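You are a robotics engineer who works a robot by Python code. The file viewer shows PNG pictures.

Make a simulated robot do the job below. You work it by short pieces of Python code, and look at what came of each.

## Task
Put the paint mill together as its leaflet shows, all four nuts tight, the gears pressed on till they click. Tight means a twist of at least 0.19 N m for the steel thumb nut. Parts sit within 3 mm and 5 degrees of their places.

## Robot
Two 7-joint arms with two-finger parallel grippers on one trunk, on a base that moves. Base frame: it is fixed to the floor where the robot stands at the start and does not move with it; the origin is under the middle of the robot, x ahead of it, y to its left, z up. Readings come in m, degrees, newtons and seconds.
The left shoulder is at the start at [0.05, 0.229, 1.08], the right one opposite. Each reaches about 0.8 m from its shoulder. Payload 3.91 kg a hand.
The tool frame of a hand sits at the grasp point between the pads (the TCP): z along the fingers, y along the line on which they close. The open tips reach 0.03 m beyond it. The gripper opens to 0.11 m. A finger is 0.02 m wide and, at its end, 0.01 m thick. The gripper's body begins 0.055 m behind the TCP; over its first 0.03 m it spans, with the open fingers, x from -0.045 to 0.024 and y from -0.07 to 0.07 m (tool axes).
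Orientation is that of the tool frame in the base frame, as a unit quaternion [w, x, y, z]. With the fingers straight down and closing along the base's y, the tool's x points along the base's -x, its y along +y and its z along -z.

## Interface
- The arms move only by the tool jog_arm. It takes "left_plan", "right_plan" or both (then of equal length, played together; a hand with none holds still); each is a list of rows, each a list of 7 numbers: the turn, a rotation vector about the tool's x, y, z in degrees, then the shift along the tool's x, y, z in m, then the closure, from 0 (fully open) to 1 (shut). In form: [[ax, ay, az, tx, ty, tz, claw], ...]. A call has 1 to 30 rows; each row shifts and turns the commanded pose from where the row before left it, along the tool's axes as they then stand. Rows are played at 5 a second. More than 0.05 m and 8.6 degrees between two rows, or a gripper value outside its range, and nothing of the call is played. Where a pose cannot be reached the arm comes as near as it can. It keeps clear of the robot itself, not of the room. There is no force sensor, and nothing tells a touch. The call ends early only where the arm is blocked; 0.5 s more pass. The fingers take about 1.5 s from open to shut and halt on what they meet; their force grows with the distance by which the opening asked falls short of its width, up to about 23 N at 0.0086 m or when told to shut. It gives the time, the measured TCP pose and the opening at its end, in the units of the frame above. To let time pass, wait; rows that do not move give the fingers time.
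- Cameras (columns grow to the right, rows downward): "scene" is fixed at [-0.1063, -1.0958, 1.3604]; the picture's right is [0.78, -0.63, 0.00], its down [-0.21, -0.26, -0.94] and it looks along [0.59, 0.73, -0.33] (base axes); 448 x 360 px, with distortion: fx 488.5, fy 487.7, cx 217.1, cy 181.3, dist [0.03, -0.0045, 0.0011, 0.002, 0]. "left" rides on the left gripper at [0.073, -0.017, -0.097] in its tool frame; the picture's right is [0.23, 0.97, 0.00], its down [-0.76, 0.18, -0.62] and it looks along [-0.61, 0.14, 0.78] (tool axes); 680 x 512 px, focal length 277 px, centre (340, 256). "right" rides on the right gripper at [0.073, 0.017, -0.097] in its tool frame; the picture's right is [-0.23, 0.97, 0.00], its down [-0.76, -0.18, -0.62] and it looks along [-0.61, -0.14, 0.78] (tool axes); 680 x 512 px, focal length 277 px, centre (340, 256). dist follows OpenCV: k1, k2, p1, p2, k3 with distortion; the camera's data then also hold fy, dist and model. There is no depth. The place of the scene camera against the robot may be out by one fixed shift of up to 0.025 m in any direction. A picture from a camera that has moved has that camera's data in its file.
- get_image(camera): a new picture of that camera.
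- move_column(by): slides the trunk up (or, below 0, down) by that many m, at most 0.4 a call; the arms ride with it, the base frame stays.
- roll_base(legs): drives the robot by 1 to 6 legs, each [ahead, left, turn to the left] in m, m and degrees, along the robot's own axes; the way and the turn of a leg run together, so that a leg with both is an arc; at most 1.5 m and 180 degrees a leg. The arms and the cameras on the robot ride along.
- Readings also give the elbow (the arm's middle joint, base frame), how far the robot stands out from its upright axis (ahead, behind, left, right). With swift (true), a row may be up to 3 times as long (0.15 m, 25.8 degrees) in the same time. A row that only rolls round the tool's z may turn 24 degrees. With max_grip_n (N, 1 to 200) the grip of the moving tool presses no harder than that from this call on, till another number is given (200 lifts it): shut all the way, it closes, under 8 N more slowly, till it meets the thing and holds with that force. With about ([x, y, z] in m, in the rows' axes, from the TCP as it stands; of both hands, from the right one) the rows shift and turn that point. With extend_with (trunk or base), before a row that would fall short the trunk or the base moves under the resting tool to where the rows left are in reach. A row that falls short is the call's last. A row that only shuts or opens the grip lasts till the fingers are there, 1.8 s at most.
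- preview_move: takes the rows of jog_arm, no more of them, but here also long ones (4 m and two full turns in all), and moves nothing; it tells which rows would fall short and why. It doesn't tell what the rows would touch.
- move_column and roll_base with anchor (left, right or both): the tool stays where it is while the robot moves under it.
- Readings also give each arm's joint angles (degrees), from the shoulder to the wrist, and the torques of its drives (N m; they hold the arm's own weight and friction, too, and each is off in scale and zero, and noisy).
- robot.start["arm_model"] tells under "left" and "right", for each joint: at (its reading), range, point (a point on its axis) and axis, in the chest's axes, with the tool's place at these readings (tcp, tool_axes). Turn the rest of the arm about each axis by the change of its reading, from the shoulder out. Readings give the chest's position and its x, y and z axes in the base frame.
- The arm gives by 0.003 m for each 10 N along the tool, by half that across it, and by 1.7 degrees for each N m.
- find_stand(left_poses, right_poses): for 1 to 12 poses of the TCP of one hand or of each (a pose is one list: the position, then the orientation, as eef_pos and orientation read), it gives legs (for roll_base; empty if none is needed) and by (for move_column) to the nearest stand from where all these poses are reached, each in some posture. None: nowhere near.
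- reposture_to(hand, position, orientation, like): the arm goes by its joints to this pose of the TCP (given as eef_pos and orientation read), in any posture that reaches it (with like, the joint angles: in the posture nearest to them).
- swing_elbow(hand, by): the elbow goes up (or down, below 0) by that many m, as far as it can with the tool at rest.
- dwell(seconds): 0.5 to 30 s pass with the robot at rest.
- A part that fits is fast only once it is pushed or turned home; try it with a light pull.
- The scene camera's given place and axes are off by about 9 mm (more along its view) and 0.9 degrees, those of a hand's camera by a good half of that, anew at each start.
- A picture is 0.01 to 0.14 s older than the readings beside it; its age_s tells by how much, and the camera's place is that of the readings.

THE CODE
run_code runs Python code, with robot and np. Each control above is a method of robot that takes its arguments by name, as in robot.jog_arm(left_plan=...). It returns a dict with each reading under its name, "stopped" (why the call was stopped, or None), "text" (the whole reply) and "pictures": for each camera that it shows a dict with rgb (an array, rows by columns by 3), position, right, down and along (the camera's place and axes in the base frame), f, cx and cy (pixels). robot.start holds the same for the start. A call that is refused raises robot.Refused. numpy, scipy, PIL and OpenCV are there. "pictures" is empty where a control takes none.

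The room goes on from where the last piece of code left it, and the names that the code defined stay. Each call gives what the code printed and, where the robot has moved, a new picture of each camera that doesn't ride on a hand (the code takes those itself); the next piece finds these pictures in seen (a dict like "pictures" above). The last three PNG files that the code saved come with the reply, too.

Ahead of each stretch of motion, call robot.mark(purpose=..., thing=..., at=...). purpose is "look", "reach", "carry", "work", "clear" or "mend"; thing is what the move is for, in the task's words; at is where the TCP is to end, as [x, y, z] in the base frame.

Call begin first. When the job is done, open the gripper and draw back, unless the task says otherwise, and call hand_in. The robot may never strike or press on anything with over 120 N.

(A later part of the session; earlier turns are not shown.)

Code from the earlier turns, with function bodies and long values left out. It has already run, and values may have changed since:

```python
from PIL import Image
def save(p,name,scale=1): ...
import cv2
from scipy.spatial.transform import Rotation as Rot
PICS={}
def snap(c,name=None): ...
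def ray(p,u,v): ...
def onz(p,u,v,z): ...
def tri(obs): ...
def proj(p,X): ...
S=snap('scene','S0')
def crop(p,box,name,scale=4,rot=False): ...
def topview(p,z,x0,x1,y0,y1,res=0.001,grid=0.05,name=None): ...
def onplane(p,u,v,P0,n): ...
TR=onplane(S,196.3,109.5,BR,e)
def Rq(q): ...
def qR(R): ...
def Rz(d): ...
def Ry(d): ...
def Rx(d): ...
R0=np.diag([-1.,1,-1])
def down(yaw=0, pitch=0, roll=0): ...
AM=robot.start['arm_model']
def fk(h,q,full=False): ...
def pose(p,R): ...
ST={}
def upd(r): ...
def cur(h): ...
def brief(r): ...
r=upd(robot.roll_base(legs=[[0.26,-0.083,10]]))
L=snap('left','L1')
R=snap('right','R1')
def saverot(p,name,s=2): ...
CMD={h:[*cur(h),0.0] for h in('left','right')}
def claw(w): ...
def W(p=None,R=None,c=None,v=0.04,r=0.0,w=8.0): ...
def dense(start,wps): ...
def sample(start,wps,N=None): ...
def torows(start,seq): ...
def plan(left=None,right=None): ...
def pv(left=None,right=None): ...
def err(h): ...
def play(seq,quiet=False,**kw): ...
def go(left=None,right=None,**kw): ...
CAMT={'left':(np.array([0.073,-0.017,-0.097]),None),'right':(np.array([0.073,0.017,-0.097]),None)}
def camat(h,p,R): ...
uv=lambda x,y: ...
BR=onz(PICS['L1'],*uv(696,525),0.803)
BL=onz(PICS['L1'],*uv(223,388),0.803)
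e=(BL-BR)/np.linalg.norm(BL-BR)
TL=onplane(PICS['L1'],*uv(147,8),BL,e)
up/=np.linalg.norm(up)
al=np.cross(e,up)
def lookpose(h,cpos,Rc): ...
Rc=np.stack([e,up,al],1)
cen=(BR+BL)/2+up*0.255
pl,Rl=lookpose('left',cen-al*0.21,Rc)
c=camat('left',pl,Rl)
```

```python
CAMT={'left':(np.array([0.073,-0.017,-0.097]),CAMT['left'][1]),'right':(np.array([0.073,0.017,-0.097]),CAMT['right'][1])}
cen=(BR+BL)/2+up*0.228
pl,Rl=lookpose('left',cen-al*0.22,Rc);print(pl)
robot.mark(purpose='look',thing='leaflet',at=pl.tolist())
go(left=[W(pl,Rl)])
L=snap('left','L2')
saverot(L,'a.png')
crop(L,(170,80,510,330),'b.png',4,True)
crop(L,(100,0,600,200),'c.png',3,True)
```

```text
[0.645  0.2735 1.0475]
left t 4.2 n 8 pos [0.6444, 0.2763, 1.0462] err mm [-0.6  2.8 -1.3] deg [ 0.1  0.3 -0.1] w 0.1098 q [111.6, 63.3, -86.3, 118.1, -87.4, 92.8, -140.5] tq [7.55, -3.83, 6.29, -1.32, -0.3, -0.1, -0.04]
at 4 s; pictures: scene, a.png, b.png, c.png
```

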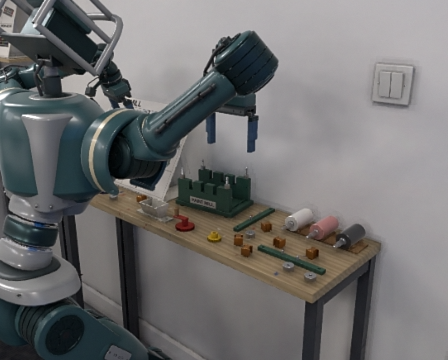

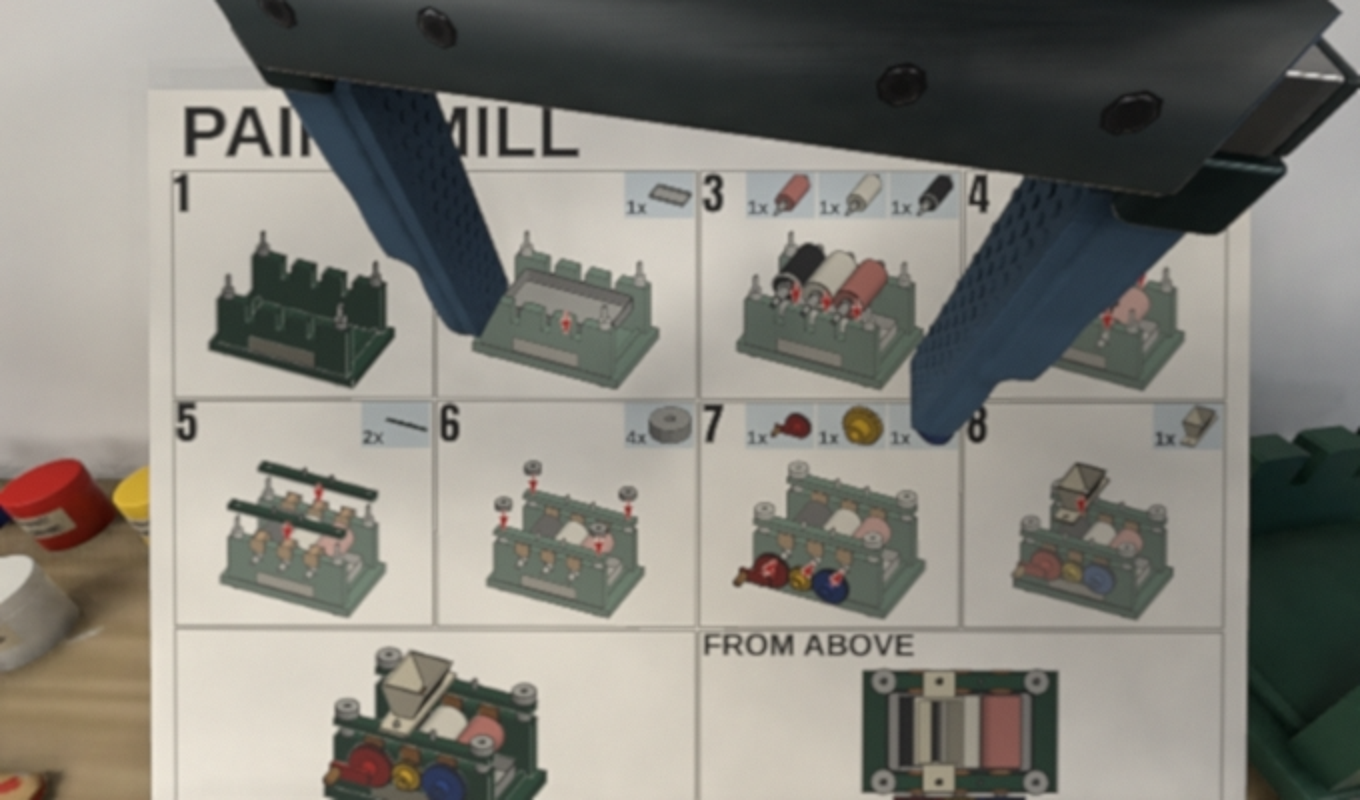

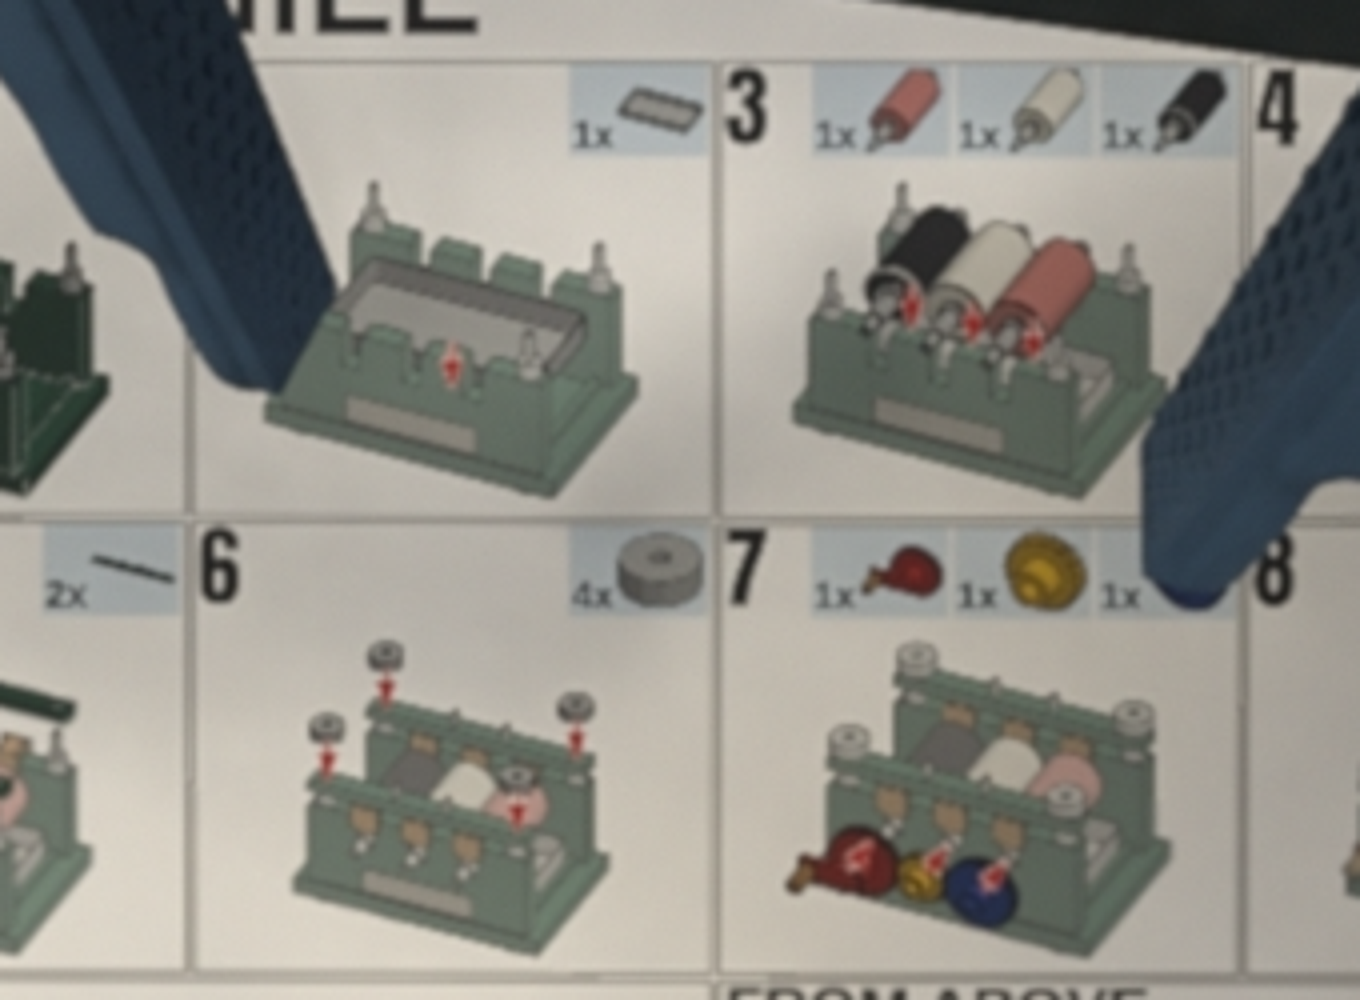

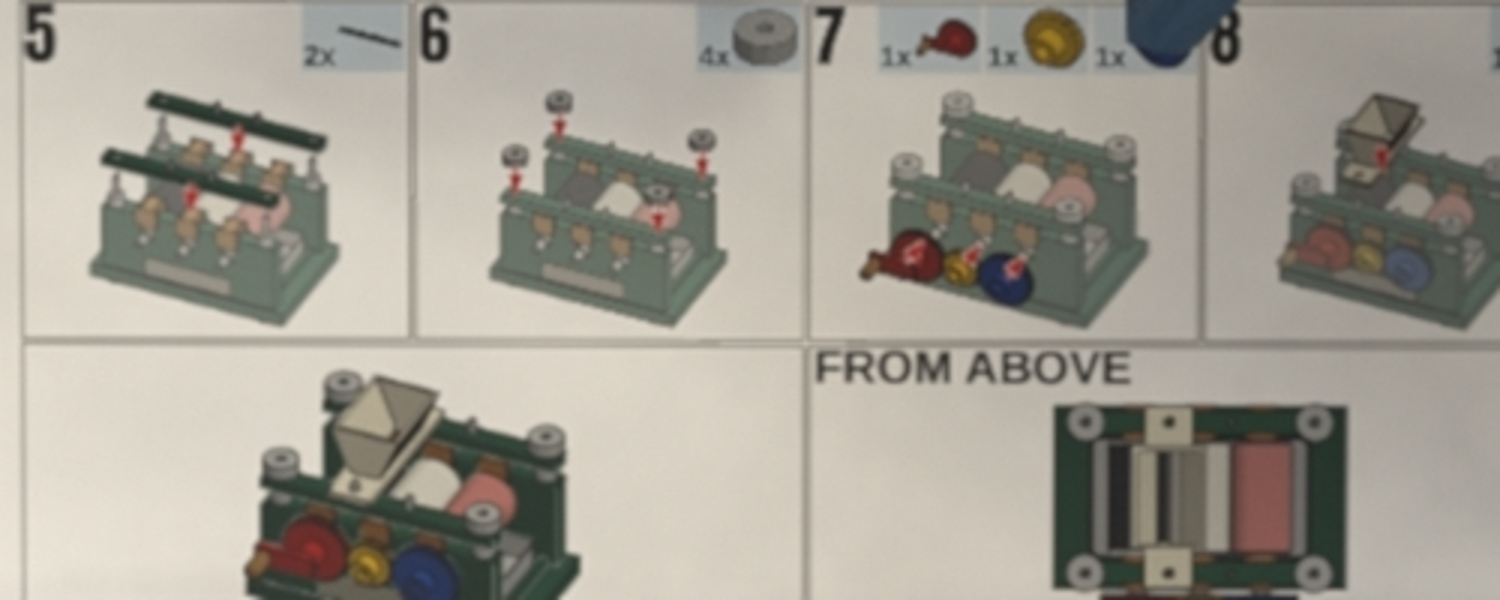

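```python
def zoom(p,cx,cy,w,h,name,s=None,ticks=10):
    "crop around (cx,cy) in raw pixels, turned by 180 deg, with ticks in raw pixel coordinates"
    s=s or int(1300/w)
    x0=int(cx-w/2);y0=int(cy-h/2)
    im=Image.fromarray(p['rgb']).crop((x0,y0,x0+w,y0+h)).resize((w*s,h*s),Image.BICUBIC).rotate(180)
    a=np.array(im)
    for x in range((x0//ticks+1)*ticks,x0+w,ticks):
        X=int(round(w*s-(x-x0+0.5)*s));cv2.line(a,(X,0),(X,8),(255,0,255),1);cv2.line(a,(X,h*s-8),(X,h*s),(255,0,255),1)
        if x%(2*ticks)==0: cv2.putText(a,str(x),(X-14,22),0,0.45,(255,0,255),1)
    for y in range((y0//ticks+1)*ticks,y0+h,ticks):
        Y=int(round(h*s-(y-y0+0.5)*s));cv2.line(a,(0,Y),(8,Y),(255,0,255),1);cv2.line(a,(w*s-8,Y),(w*s,Y),(255,0,255),1)
        if y%(2*ticks)==0: cv2.putText(a,str(y),(10,Y+4),0,0.45,(255,0,255),1)
    if name: Image.fromarray(a).save(name)
    print(name,'raw u = %.1f - X/%d ; v = %.1f - Y/%d'%(x0+w-0.5,s,y0+h-0.5,s))
    return a
zoom(PICS['L1'],430,250,260,200,'a.png')
zoom(PICS['L1'],230,190,200,140,'b.png')
zoom(PICS['R1'],260,170,260,220,'c.png')
```

```text
a.png raw u = 559.5 - X/5 ; v = 349.5 - Y/5
b.png raw u = 329.5 - X/6 ; v = 259.5 - Y/6
c.png raw u = 389.5 - X/5 ; v = 279.5 - Y/5
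at 4 s; pictures: a.png, b.png, c.png
```

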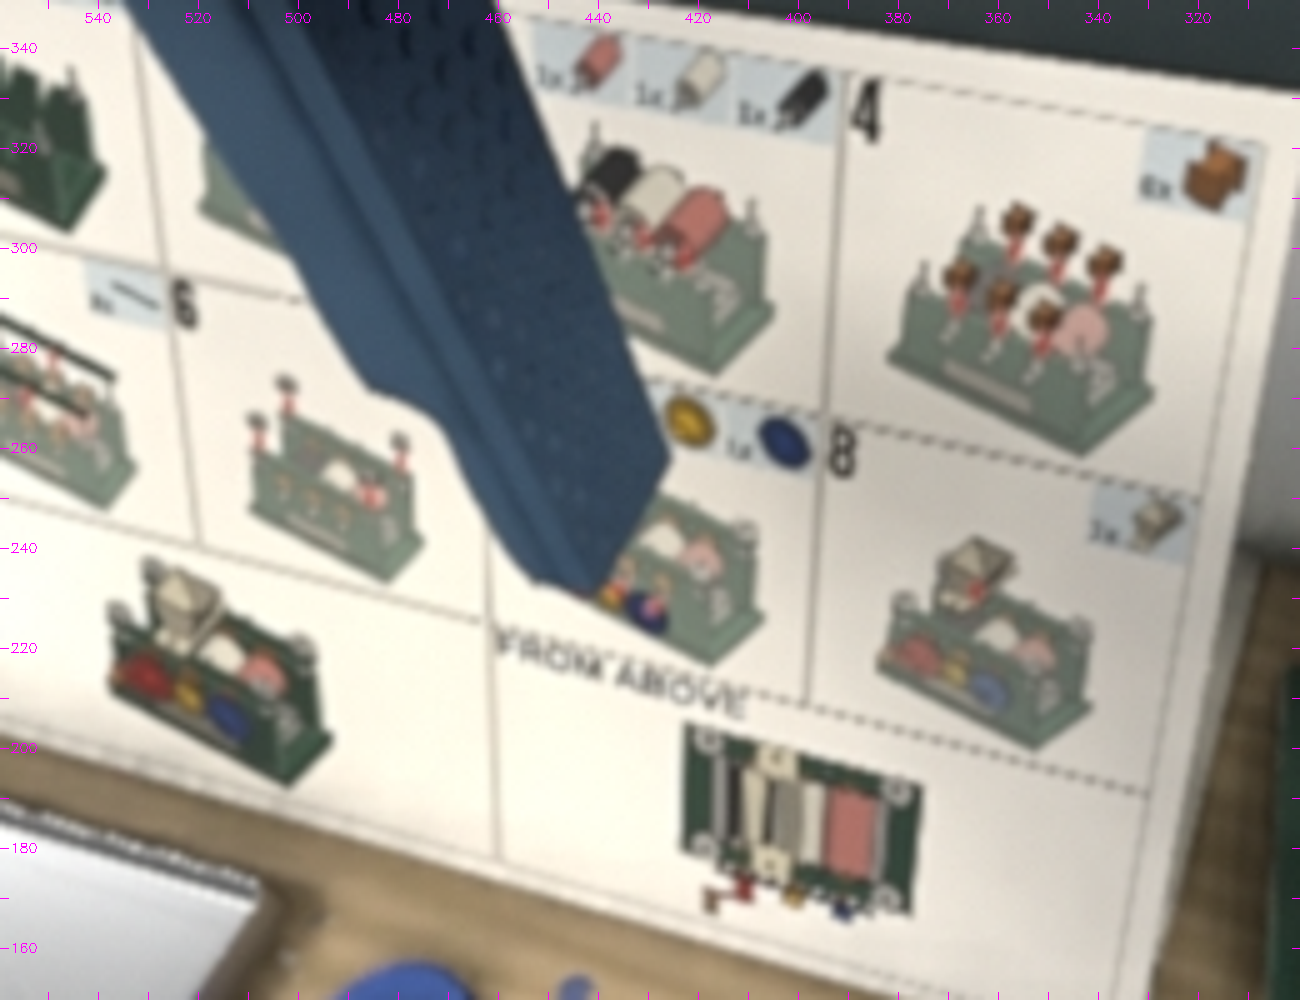

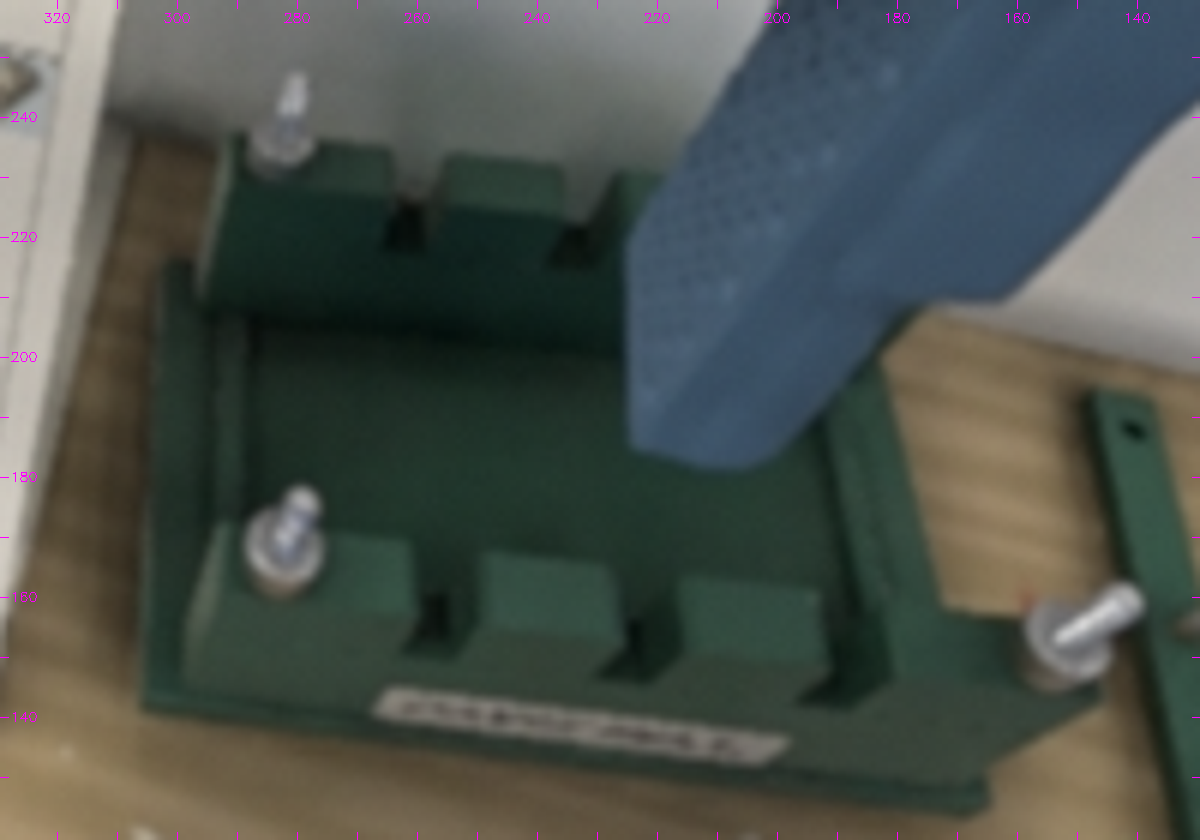

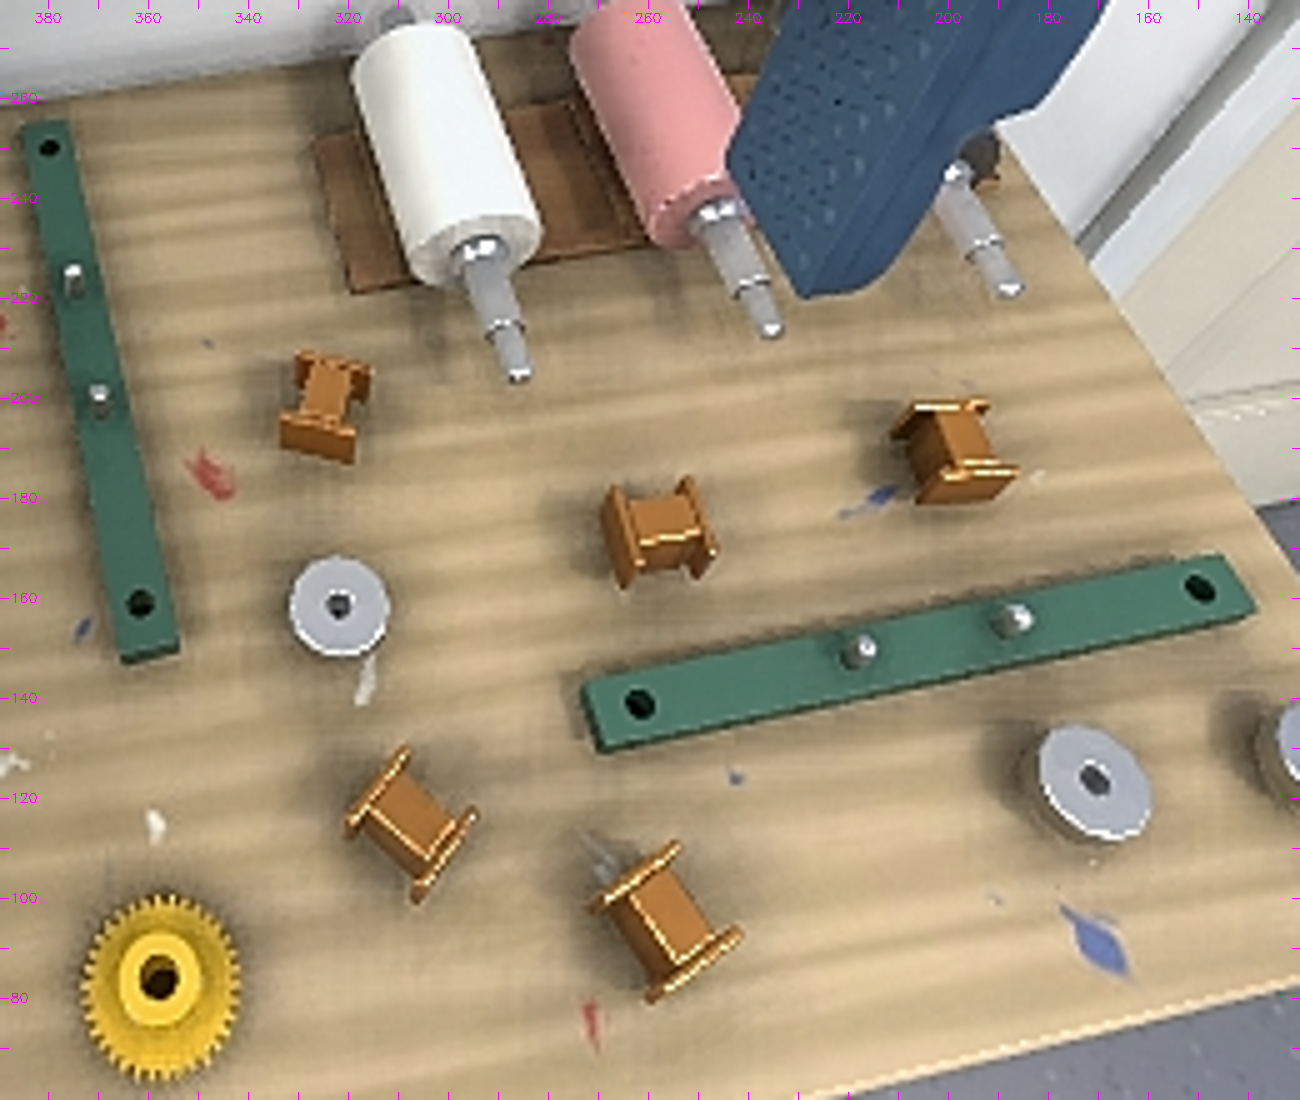

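```python
def toolcam(h):
    return camat(h,np.zeros(3),np.eye(3))
for h in('left','right'):
    print(h,proj(toolcam(h),np.array([[sx*0.01,sy*0.055,0.03] for sy in(-1,1) for sx in(1,-1)]+[[0.01,sy*0.065,0.03] for sy in(-1,1)])).round(1).tolist())
a=zoom(PICS['L2'],205,205,80,80,None,8);b=zoom(PICS['L2'],450,255,80,80,None,8)
Image.fromarray(np.hstack([b,a])).save('a.png')
a=zoom(PICS['R0'],225,250,80,80,None,8);b=zoom(PICS['R0'],460,200,80,80,None,8)
Image.fromarray(np.hstack([b,a])).save('b.png')
```

```text
left [[232.0, 176.7], [232.5, 212.6], [444.7, 220.9], [429.0, 250.1], [210.2, 172.1], [461.8, 224.5]]
right [[235.4, 221.2], [251.3, 250.2], [447.9, 176.1], [447.6, 212.0], [218.3, 224.8], [469.8, 171.4]]
None raw u = 244.5 - X/8 ; v = 244.5 - Y/8
None raw u = 489.5 - X/8 ; v = 294.5 - Y/8
None raw u = 264.5 - X/8 ; v = 289.5 - Y/8
None raw u = 499.5 - X/8 ; v = 239.5 - Y/8
at 4 s; pictures: a.png, b.png
```

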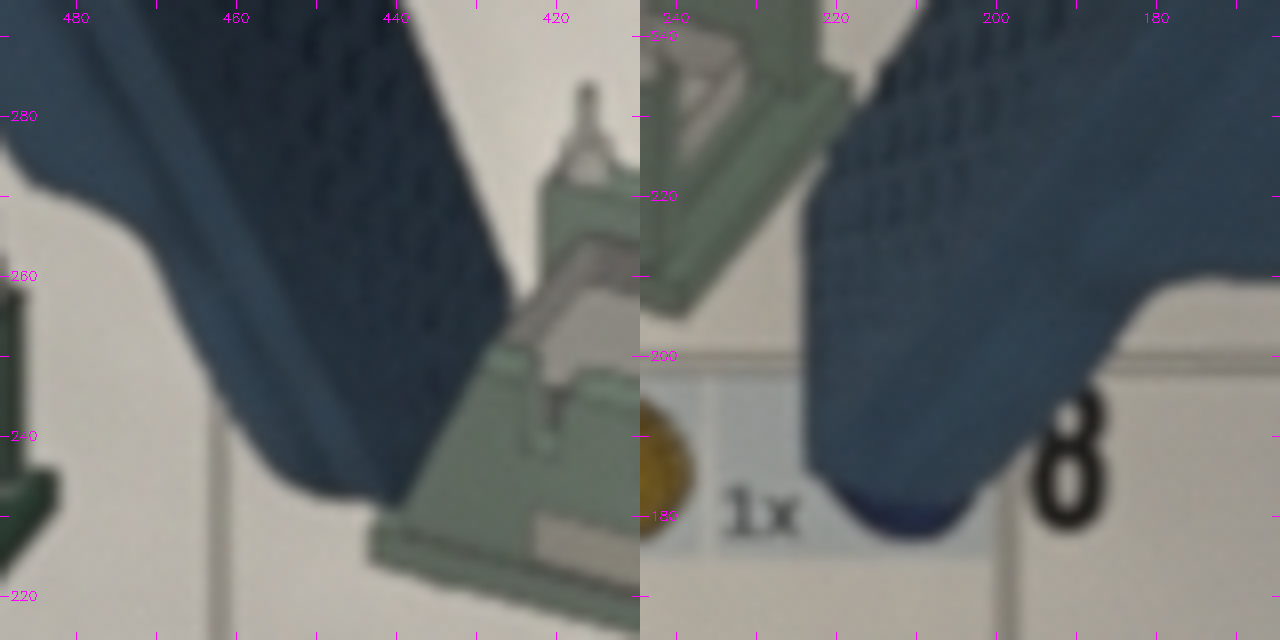

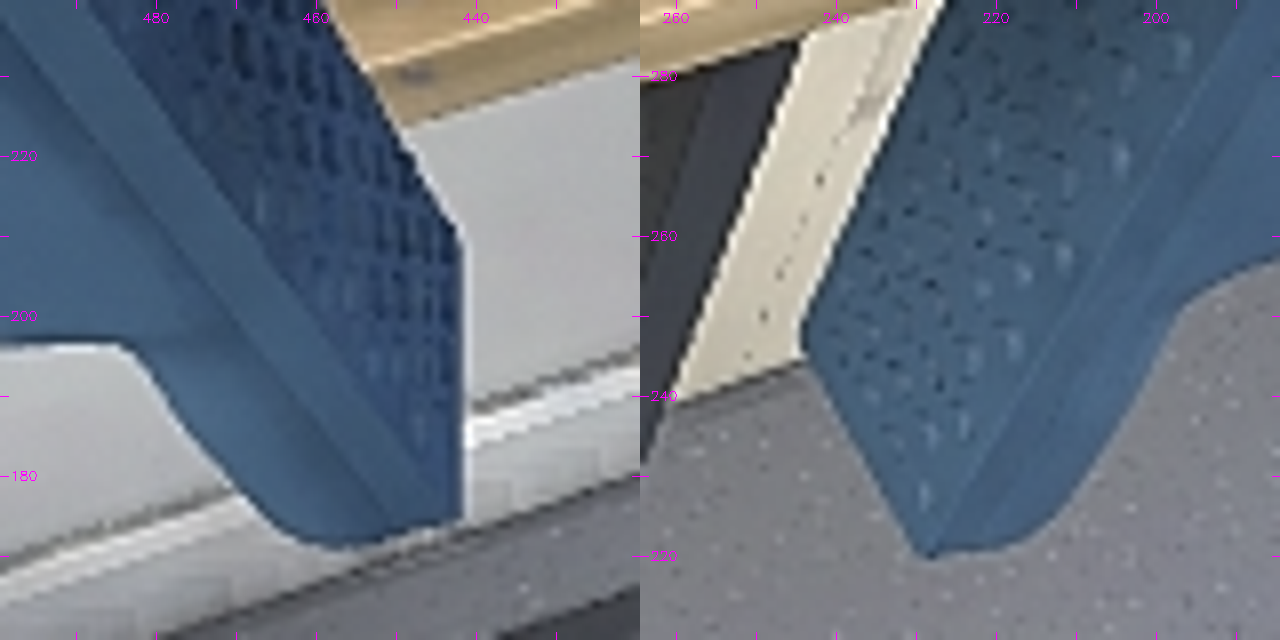

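```python
def Mnom(h):
    s=-1 if h=='left' else 1
    c=np.array([0.073,s*0.017,-0.097]); return c
def hand_of(n): return {'L':'left','R':'right','S':'scene'}[n[0]]
def camR(p): return np.stack([p['right'],p['down'],p['along']],1)
# nominal camera axes in the tool frame (symmetric mount)
Ml=CAMT['left'][1];Mr=CAMT['right'][1]
M0l=R0.T@camR(PICS['L0']);M0r=Rq([0,0.001,1,0.001]).T@camR(PICS['R0'])
F=np.diag([1,-1,1.]);G=np.diag([-1,1,1.])
Mm=Rot.from_matrix([M0r,Mr,F@M0l@G,F@Ml@G]).mean().as_matrix();print(Mm,M0r,F@M0l@G,sep='\n')
CAMT={'left':(Mnom('left'),F@Mm@G),'right':(Mnom('right'),Mm)}
def toolof(h,p):
    t,M=CAMT[h];R=camR(p)@M.T;return np.array(p['position'])-R@t,R
for n in['L0','L1','L2','R0','R1']: print(n,toolof(hand_of(n),PICS[n])[0])
print(CMD['left'][0],cur('left')[0],cur('right')[0],toolof('right',snap('right'))[0],toolof('left',snap('left'))[0])
def blob(p,u,v,rad=5,it=3):
    im=p['rgb'].astype(float)
    for _ in range(it):
        x0=int(round(u));y0=int(round(v));R_=int(rad+2)
        if x0-R_<0 or y0-R_<0 or x0+R_>=im.shape[1] or y0+R_>=im.shape[0]: return u,v
        pa=im[y0-R_:y0+R_+1,x0-R_:x0+R_+1];yy,xx=np.mgrid[y0-R_:y0+R_+1,x0-R_:x0+R_+1]
        d=np.hypot(xx-u,yy-v);bg=np.median(pa[(d>rad-0.8)&(d<rad+0.8)],0)
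        w=np.linalg.norm(pa-bg,axis=2)*(d<rad);w=np.clip(w-0.4*w.max(),0,0.4*w.max())
        u,v=(w*xx).sum()/w.sum(),(w*yy).sum()/w.sum()
    return u,v
OBS={}
def add(f,n,u,v,rad=0,sig=0.4):
    if rad: u,v=blob(PICS[n],u,v,rad)
    OBS.setdefault(f,{})[n]=(u,v,sig)
A=lambda x,y:(679.5-x/2,399.5-y/2)   # from turned 2x pictures
B=lambda x,y:(x/2-0.25,y/2-0.25)     # from plain 2x pictures
raw=[('nutA','L0',B(770,472),4),('nutA','L1',A(470,593),5),('nutA','R0',B(1346,394),5),
('nutB','L1',A(1229,689),6),('nutB','R1',A(715,482),5),
('nutC','L0',B(27,419),4),('nutC','R0',B(553,614),4),('nutC','R1',A(1018,552),6),
('nutD','R0',B(497,626),4),('nutD','R1',A(1114,542),6),
('bar1f','L1',A(1130,643),4.5),('bar1f','R1',A(636,481),4.5),('bar1r','L1',A(1078,423),3.5),('bar1r','R1',A(599,299),3.5),
('bar2l','L0',B(174,463),3),('bar2l','R0',B(661,611),3),('bar2l','R1',A(836,522),5),('bar2r','R1',A(1060,475),5),
('hopL','L0',B(623,460),4),('hopL','L1',A(663,652),5),('hopL','R0',B(1127,450),4),
('hopR','L0',B(510,452),4),('hopR','L1',A(824,706),5),('hopR','R1',A(310,712),7),
('yel','R0',B(779,558),3.5),('yel','R1',A(644,631),7),
('blue','L1',A(388,514),4),
('spot1','L0',B(670,442),4),('spot1','L1',A(594,668),6),('spot1','R0',B(1187,408),5),
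('spot2','L0',B(32,381),6),('spot2','R0',B(549,581),5),('spot2','R1',A(1019,617),9),
('spot3','L0',B(575,512),5),('spot3','L1',A(753,564),7),('spot3','R1',A(238,593),8),
('spot4','L1',A(1060,675),8),('spot4','R1',A(577,546),8),('spot4','R0',B(826,575),6),
('spot5','L1',A(1131,737),5),('spot5','R1',A(642,570),5),
('spot6','L1',A(877,641),4),('spot6','R1',A(387,606),5),('spot6','L0',B(483,486),3),
('spot7','L1',A(951,563),4),('spot7','R1',A(474,486),4),
('br1','L0',B(1121,495),3),('br1','L1',A(82,463),4),('br2','L0',B(1172,499),3),('br2','L1',A(29,445),4),
('br3','L0',B(1091,537),3),('br3','L1',A(137,403),4),('br4','L0',B(1138,540),3),('br4','L1',A(89,389),4),
]
for f,n,(u,v),rad in raw: add(f,n,u,v,rad)
def sheet(items,name='a.png',hw=12,s=5,cols=11):
    tiles=[]
    for lab,n,u,v in items:
        M=np.array([[-s,0,s*hw+s*u],[0,-s,s*hw+s*v]],float)
        t=cv2.warpAffine(np.ascontiguousarray(PICS[n]['rgb']),M,(2*hw*s,2*hw*s),flags=cv2.INTER_CUBIC)
        cv2.drawMarker(t,(s*hw,s*hw),(255,0,255),0,7,1);cv2.putText(t,lab+' '+n,(2,11),0,0.4,(0,255,255),1);tiles.append(t)
    while len(tiles)%cols: tiles.append(np.zeros_like(tiles[0]))
    Image.fromarray(np.vstack([np.hstack(tiles[i:i+cols]) for i in range(0,len(tiles),cols)])).save(name)
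sheet([(f,n,*o[:2]) for f in OBS for n,o in OBS[f].items()])
zoom(PICS['R1'],510,200,260,220,'b.png')
```

```text
[[-0.2265 -0.7616 -0.6072]
 [ 0.974  -0.1766 -0.1418]
 [ 0.0008 -0.6235  0.7818]]
[[-0.2259 -0.7617 -0.6073]
 [ 0.9742 -0.176  -0.1415]
 [ 0.0009 -0.6236  0.7817]]
[[-0.2284 -0.7616 -0.6065]
 [ 0.9736 -0.179  -0.1418]
 [-0.0006 -0.6229  0.7823]]
L0 [0.3489 0.0464 1.1398]
L1 [0.6003 0.0507 1.1404]
L2 [0.6443 0.2762 1.0474]
R0 [ 0.3228 -0.262   1.0752]
R1 [ 0.6302 -0.2585  1.0738]
[0.645  0.2735 1.0475] [0.6444 0.2763 1.0462] [ 0.6303 -0.2594  1.0738] [ 0.6305 -0.2584  1.0739] [0.6443 0.2762 1.0474]
b.png raw u = 639.5 - X/5 ; v = 309.5 - Y/5
at 4 s; pictures: a.png, b.png
```

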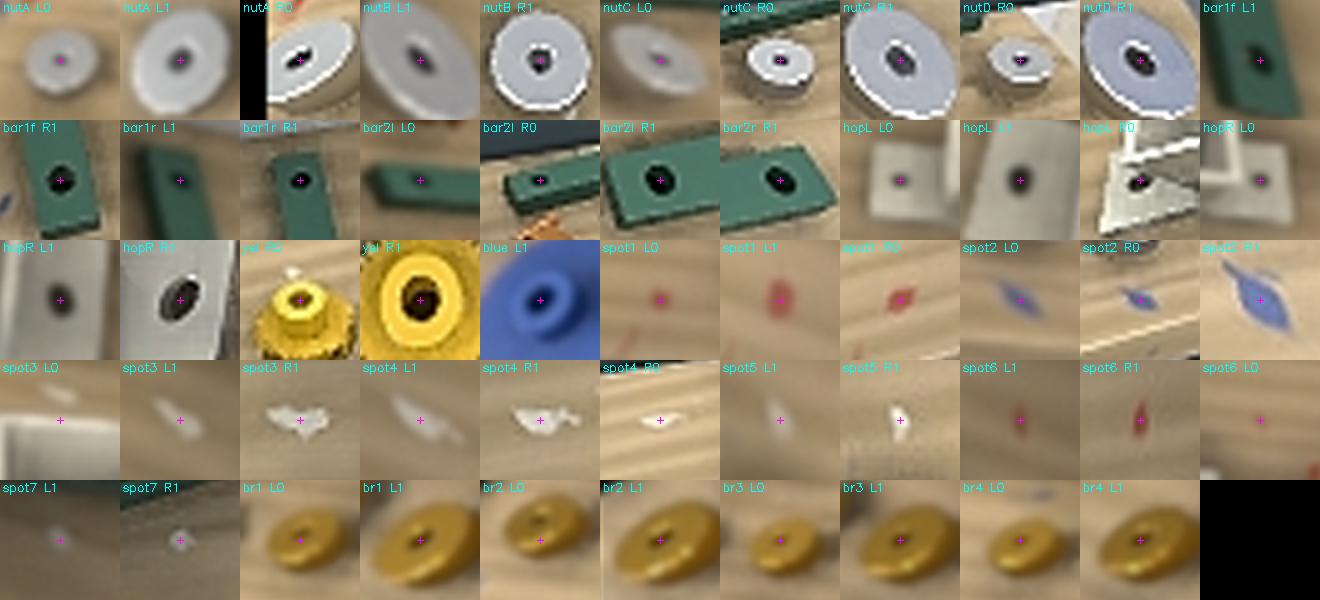

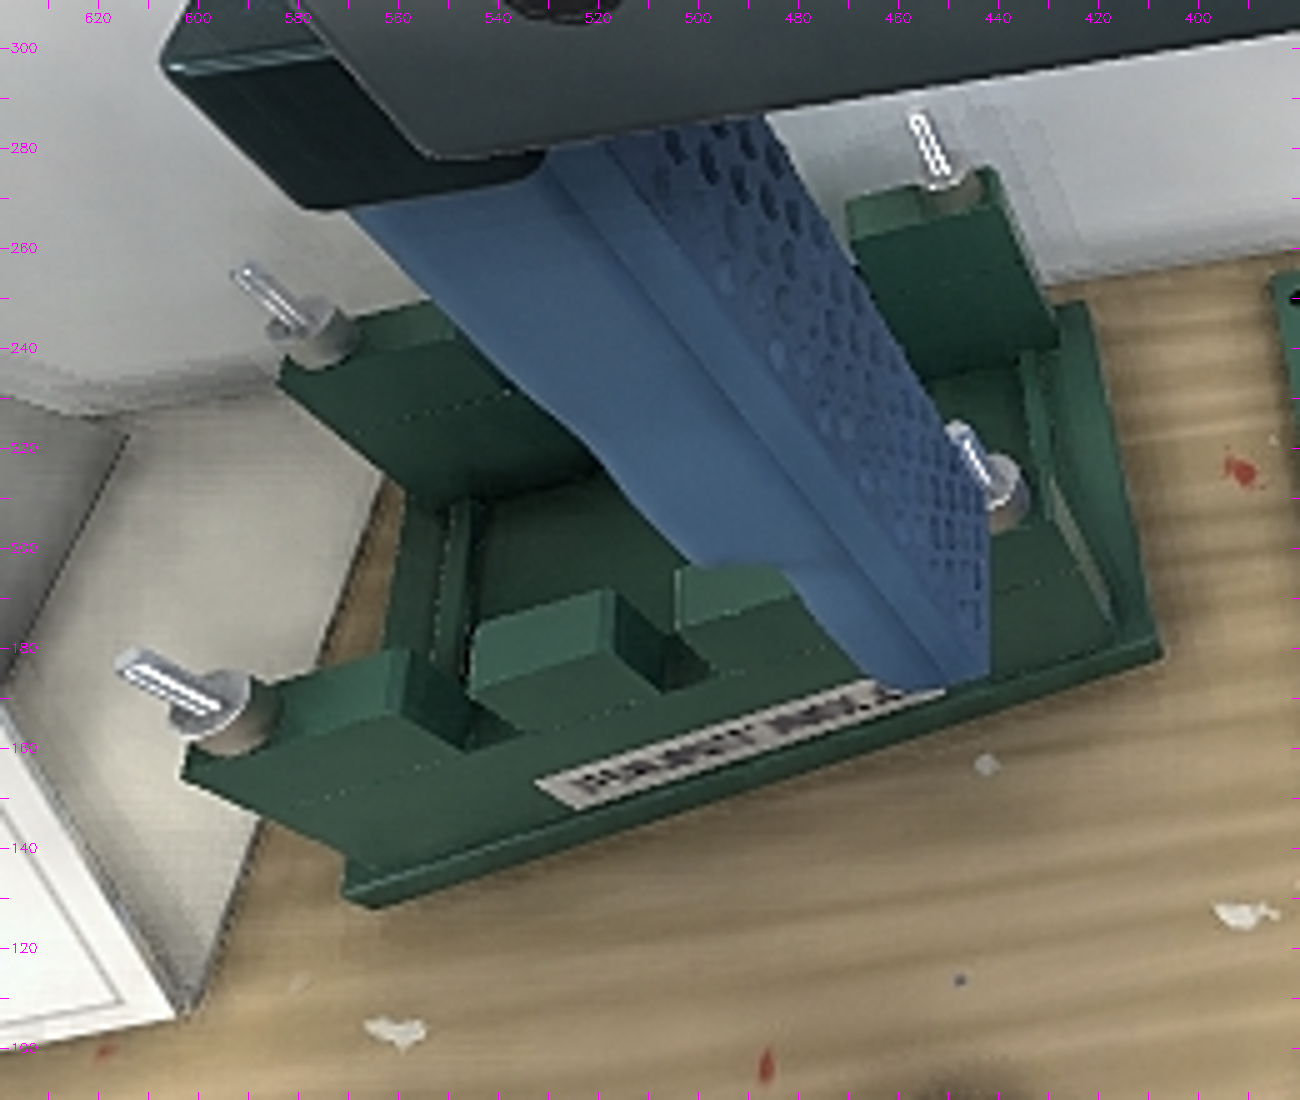

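```python
from scipy.optimize import least_squares
del OBS['spot3']['L0'],OBS['br2']
add('spot3','L0',*B(575,512),0,0.7)
Rr=lambda x,y:(639.5-x/5,309.5-y/5); Ll=lambda x,y:(329.5-x/6,259.5-y/6)
for f,a,b in[('sFL',(128,660),(303,500)),('sRL',(243,270),(296,82)),('sFR',(957,427),(1128,600)),('cFL',(210,705),(285,545)),('cRL',(298,322),(283,145)),('cFR',(993,480),(1068,637)),
   ('w1lb',(410,648),(413,540)),('w2lb',(613,588),(612,563)),('w2rb',(678,567),(680,575)),('w1lf',(395,710),(417,612)),('w2lf',(602,653),(625,640))]:
    add(f,'R1',*Rr(*a),0,0.7);add(f,'L1',*Ll(*b),0,0.9)
add('lfBR','L1',*A(696,525),0,0.8);add('lfBR','L0',*B(622,528),0,0.8);add('lfBR','R1',*Rr(188,1015),0,0.8)
# leaflet grid crossings
La=lambda x,y:(559.5-x/5,349.5-y/5)
add('g1','L1',*La(826,414),0,0.6);add('g1','L2',*A(963,399),0,0.6)
add('g2','L1',*La(808,708),0,0.6);add('g2','L2',*A(963,630),0,0.6);add('g2','L0',*B(731,628),0,0.7)
add('g3','L1',*La(1152,793),0,0.6);add('g3','L2',*A(1224,630),0,0.6)
add('g4','L1',*La(200,547),0,0.6);add('g4','L2',*A(434,627),0,0.6)
add('g5','L1',*La(490,620),0,0.6);add('g5','L2',*A(698,628),0,0.6);add('g5','L0',*B(832,637),0,0.7)
add('g6','L1',*La(163,279),0,0.6);add('g6','L2',*A(435,398),0,0.6)
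POSE={}
for n in['L0','L1','L2','R0','R1']: POSE[n]=toolof(hand_of(n),PICS[n])
def avgpose(a,b): return (a[0]+b[0])/2,Rot.from_matrix([a[1],b[1]]).mean().as_matrix()
POSE['L0']=avgpose(POSE['L0'],(np.array([0.3501,0.0457,1.1402]),R0));POSE['R0']=avgpose(POSE['R0'],(np.array([0.3237,-0.2623,1.0735]),Rq([0,.001,1,.001])))
POSE['L1']=avgpose(POSE['L1'],(np.array([0.6005,0.049,1.1403]),Rq([0,-.092,.996,-.001])));POSE['R1']=avgpose(POSE['R1'],(np.array([0.6299,-0.2594,1.0737]),Rq([0,-.091,.996,.001])))
POSE['L2']=avgpose(POSE['L2'],cur('left'))
FING={'left':[((0.01,-0.055,0.03),(223.7,185.5)),((-0.01,-0.055,0.03),(224,219.5)),((0.01,0.055,0.03),(440,230.7)),((-0.01,0.055,0.03),(425,258))],
 'right':[((0.01,-0.055,0.03),(228.8,219.5)),((-0.01,-0.055,0.03),(244.5,247.5)),((0.01,0.055,0.03),(441.5,174.5)),((-0.01,0.055,0.03),(441.5,209.8))]}
NOM={h:(CAMT[h][0].copy(),CAMT[h][1].copy()) for h in CAMT}
MOUNT={h:np.zeros(6) for h in NOM};DP={};PT={}
CXY=np.array([339.5,255.5])
def mkcam(h,p,R,m=None):
    m=MOUNT[h] if m is None else m
    t=NOM[h][0]+m[:3];M=NOM[h][1]@Rot.from_rotvec(m[3:]).as_matrix();A_=R@M
    return dict(position=p+R@t,right=A_[:,0],down=A_[:,1],along=A_[:,2],f=277.4,cx=CXY[0],cy=CXY[1])
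def C(n):
    p,R=POSE[n];d=DP.get(n,np.zeros(6));c=mkcam(hand_of(n),p+d[:3],Rot.from_rotvec(d[3:]).as_matrix()@R);c['rgb']=PICS[n]['rgb'];return c
def bundle(fsig=0.8,verbose=True):
    fs=[f for f in OBS if len(OBS[f])>1];ns=sorted({n for f in fs for n in OBS[f]})
    X0=[tri([(C(n),o[0],o[1]) for n,o in OBS[f].items()])[0] for f in fs]
    x0=np.concatenate([MOUNT['left'],MOUNT['right'],[0.8],np.concatenate([DP.get(n,np.zeros(6)) for n in ns]),np.ravel(X0)])
    idx={n:[i for i,f in enumerate(fs) if n in OBS[f]] for n in ns};ob={n:np.array([OBS[fs[i]][n] for i in idx[n]]) for n in ns}
    sp=[i for i,f in enumerate(fs) if f.startswith('spot')]
    def res(x,lab=False):
        m={'left':x[:6],'right':x[6:12]};d=x[13:13+6*len(ns)].reshape(-1,6);X=x[13+6*len(ns):].reshape(-1,3);out=[];labs=[]
        for k,n in enumerate(ns):
            p,R=POSE[n];h=hand_of(n);c=mkcam(h,p+d[k,:3],Rot.from_rotvec(d[k,3:]).as_matrix()@R,m[h])
            e=(proj(c,X[idx[n]])-ob[n][:,:2])
            out.append((e/ob[n][:,2:]).ravel())
            if lab: labs+=[(fs[i],n,e[j].round(1)) for j,i in enumerate(idx[n]) if np.linalg.norm(e[j])>2.2*ob[n][j,2]]
        for h in m:
            c=mkcam(h,np.zeros(3),np.eye(3),m[h]);e=proj(c,np.array([a for a,b in FING[h]]))-np.array([b for a,b in FING[h]])
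            out.append(e.ravel()/fsig);out.append(m[h]/np.array([.004]*3+[.008]*3))
            if lab: print(h,'finger res',e.round(1).tolist())
        out.append((d/np.array([.0005]*3+[.0013]*3)).ravel());out.append((X[sp,2]-x[12])/0.0003)
        if lab: print('big',labs)
        return np.concatenate(out)
    s=least_squares(res,x0,loss='soft_l1',f_scale=1.5,x_scale=0.001);x=s.x
    cov=np.linalg.inv(s.jac.T@s.jac);sd=np.sqrt(np.diag(cov))
    MOUNT['left']=x[:6];MOUNT['right']=x[6:12]
    for k,n in enumerate(ns): DP[n]=x[13+6*k:19+6*k]
    for i,f in enumerate(fs): PT[f]=x[13+6*len(ns)+3*i:][:3]
    if verbose:
        r=res(x,True);print('rms',np.sqrt((r**2).mean()),'table z',x[12],sd[12])
        for i,h in enumerate(MOUNT): print(h,(MOUNT[h][:3]*1000).round(1),np.degrees(MOUNT[h][3:]).round(2),'sd',(sd[6*i:6*i+3]*1000).round(1),np.degrees(sd[6*i+3:6*i+6]).round(2))
        print({n:(DP[n][:3]*1000).round(1).tolist() for n in ns})
    return x[12]
ZT=bundle()
for f in PT: print(f,PT[f])
```

```text
left finger res [[0.1, -0.8], [0.6, 1.1], [0.2, -0.7], [-0.7, 0.8]]
right finger res [[-0.2, -0.4], [0.4, 0.8], [-0.2, -0.6], [-0.1, 0.3]]
big [('g6', 'L1', array([0.1, 1.5]))]
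rms 0.4002983207997951 table z 0.7967408966139861 0.0010776416213084026
left [2.9 1.7 4.7] [ 0.06  0.23 -0.15] sd [0.5 0.4 0.5] [0.14 0.11 0.1 ]
right [-1.1  2.7  0.2] [-0.24  0.06  0.02] sd [0.5 0.5 0.5] [0.16 0.13 0.1 ]
{'L0': [0.0, -0.0, -0.0], 'L1': [-0.0, -0.0, 0.3], 'L2': [-0.1, -0.1, -0.3], 'R0': [-0.2, 0.1, -0.1], 'R1': [0.3, 0.1, 0.1]}
nutA [0.537  0.1801 0.8107]
nutB [ 0.6826 -0.2808  0.8104]
nutC [ 0.6318 -0.4587  0.8104]
nutD [ 0.6347 -0.5194  0.8105]
bar1f [ 0.6868 -0.2288  0.8072]
bar1r [ 0.8404 -0.1983  0.8065]
bar2l [ 0.6556 -0.3546  0.8064]
hopL [0.5601 0.047  0.8022]
hopR [ 0.5747 -0.056   0.8008]
yel [ 0.6008 -0.2338  0.8167]
spot1 [0.5338 0.0847 0.7968]
spot2 [ 0.5997 -0.4521  0.7967]
spot3 [0.6349 0.01   0.7968]
spot4 [ 0.6516 -0.1905  0.7967]
spot5 [ 0.6359 -0.2323  0.7967]
spot6 [ 0.6232 -0.0805  0.7967]
spot7 [ 0.6926 -0.1196  0.7968]
br1 [0.4862 0.5193 0.8074]
br3 [0.5378 0.5221 0.8121]
br4 [0.5305 0.5728 0.8125]
sFL [0.6783 0.0086 0.9146]
sRL [0.7787 0.0392 0.9127]
sFR [ 0.7236 -0.1417  0.9146]
cFL [0.6778 0.0084 0.8927]
cRL [0.7763 0.0378 0.8936]
cFR [ 0.7245 -0.1425  0.8909]
w1lb [ 0.6947 -0.017   0.8802]
w2lb [ 0.7068 -0.0573  0.8808]
w2rb [ 0.7106 -0.071   0.8816]
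w1lf [ 0.6796 -0.0215  0.8818]
w2lf [ 0.6901 -0.062   0.8833]
lfBR [0.6406 0.0586 0.8019]
g1 [0.7139 0.1805 0.9619]
g2 [0.6699 0.1741 0.886 ]
g3 [0.6849 0.0752 0.8853]
g4 [0.6423 0.3739 0.8851]
g5 [0.6557 0.2736 0.8873]
g6 [0.6837 0.3779 0.9629]
at 4 s; pictures: none, as the robot has not moved
```

```python
zoom(PICS['L1'],565,155,150,110,'a.png',8)
zoom(PICS['L0'],495,250,120,70,'b.png',10)
a=Image.fromarray(PICS['S0']['rgb']).crop((45,160,125,205)).resize((1280,720),Image.BICUBIC);a.save('c.png')
```

```text
a.png raw u = 639.5 - X/8 ; v = 209.5 - Y/8
b.png raw u = 554.5 - X/10 ; v = 284.5 - Y/10
at 4 s; pictures: a.png, b.png, c.png
```

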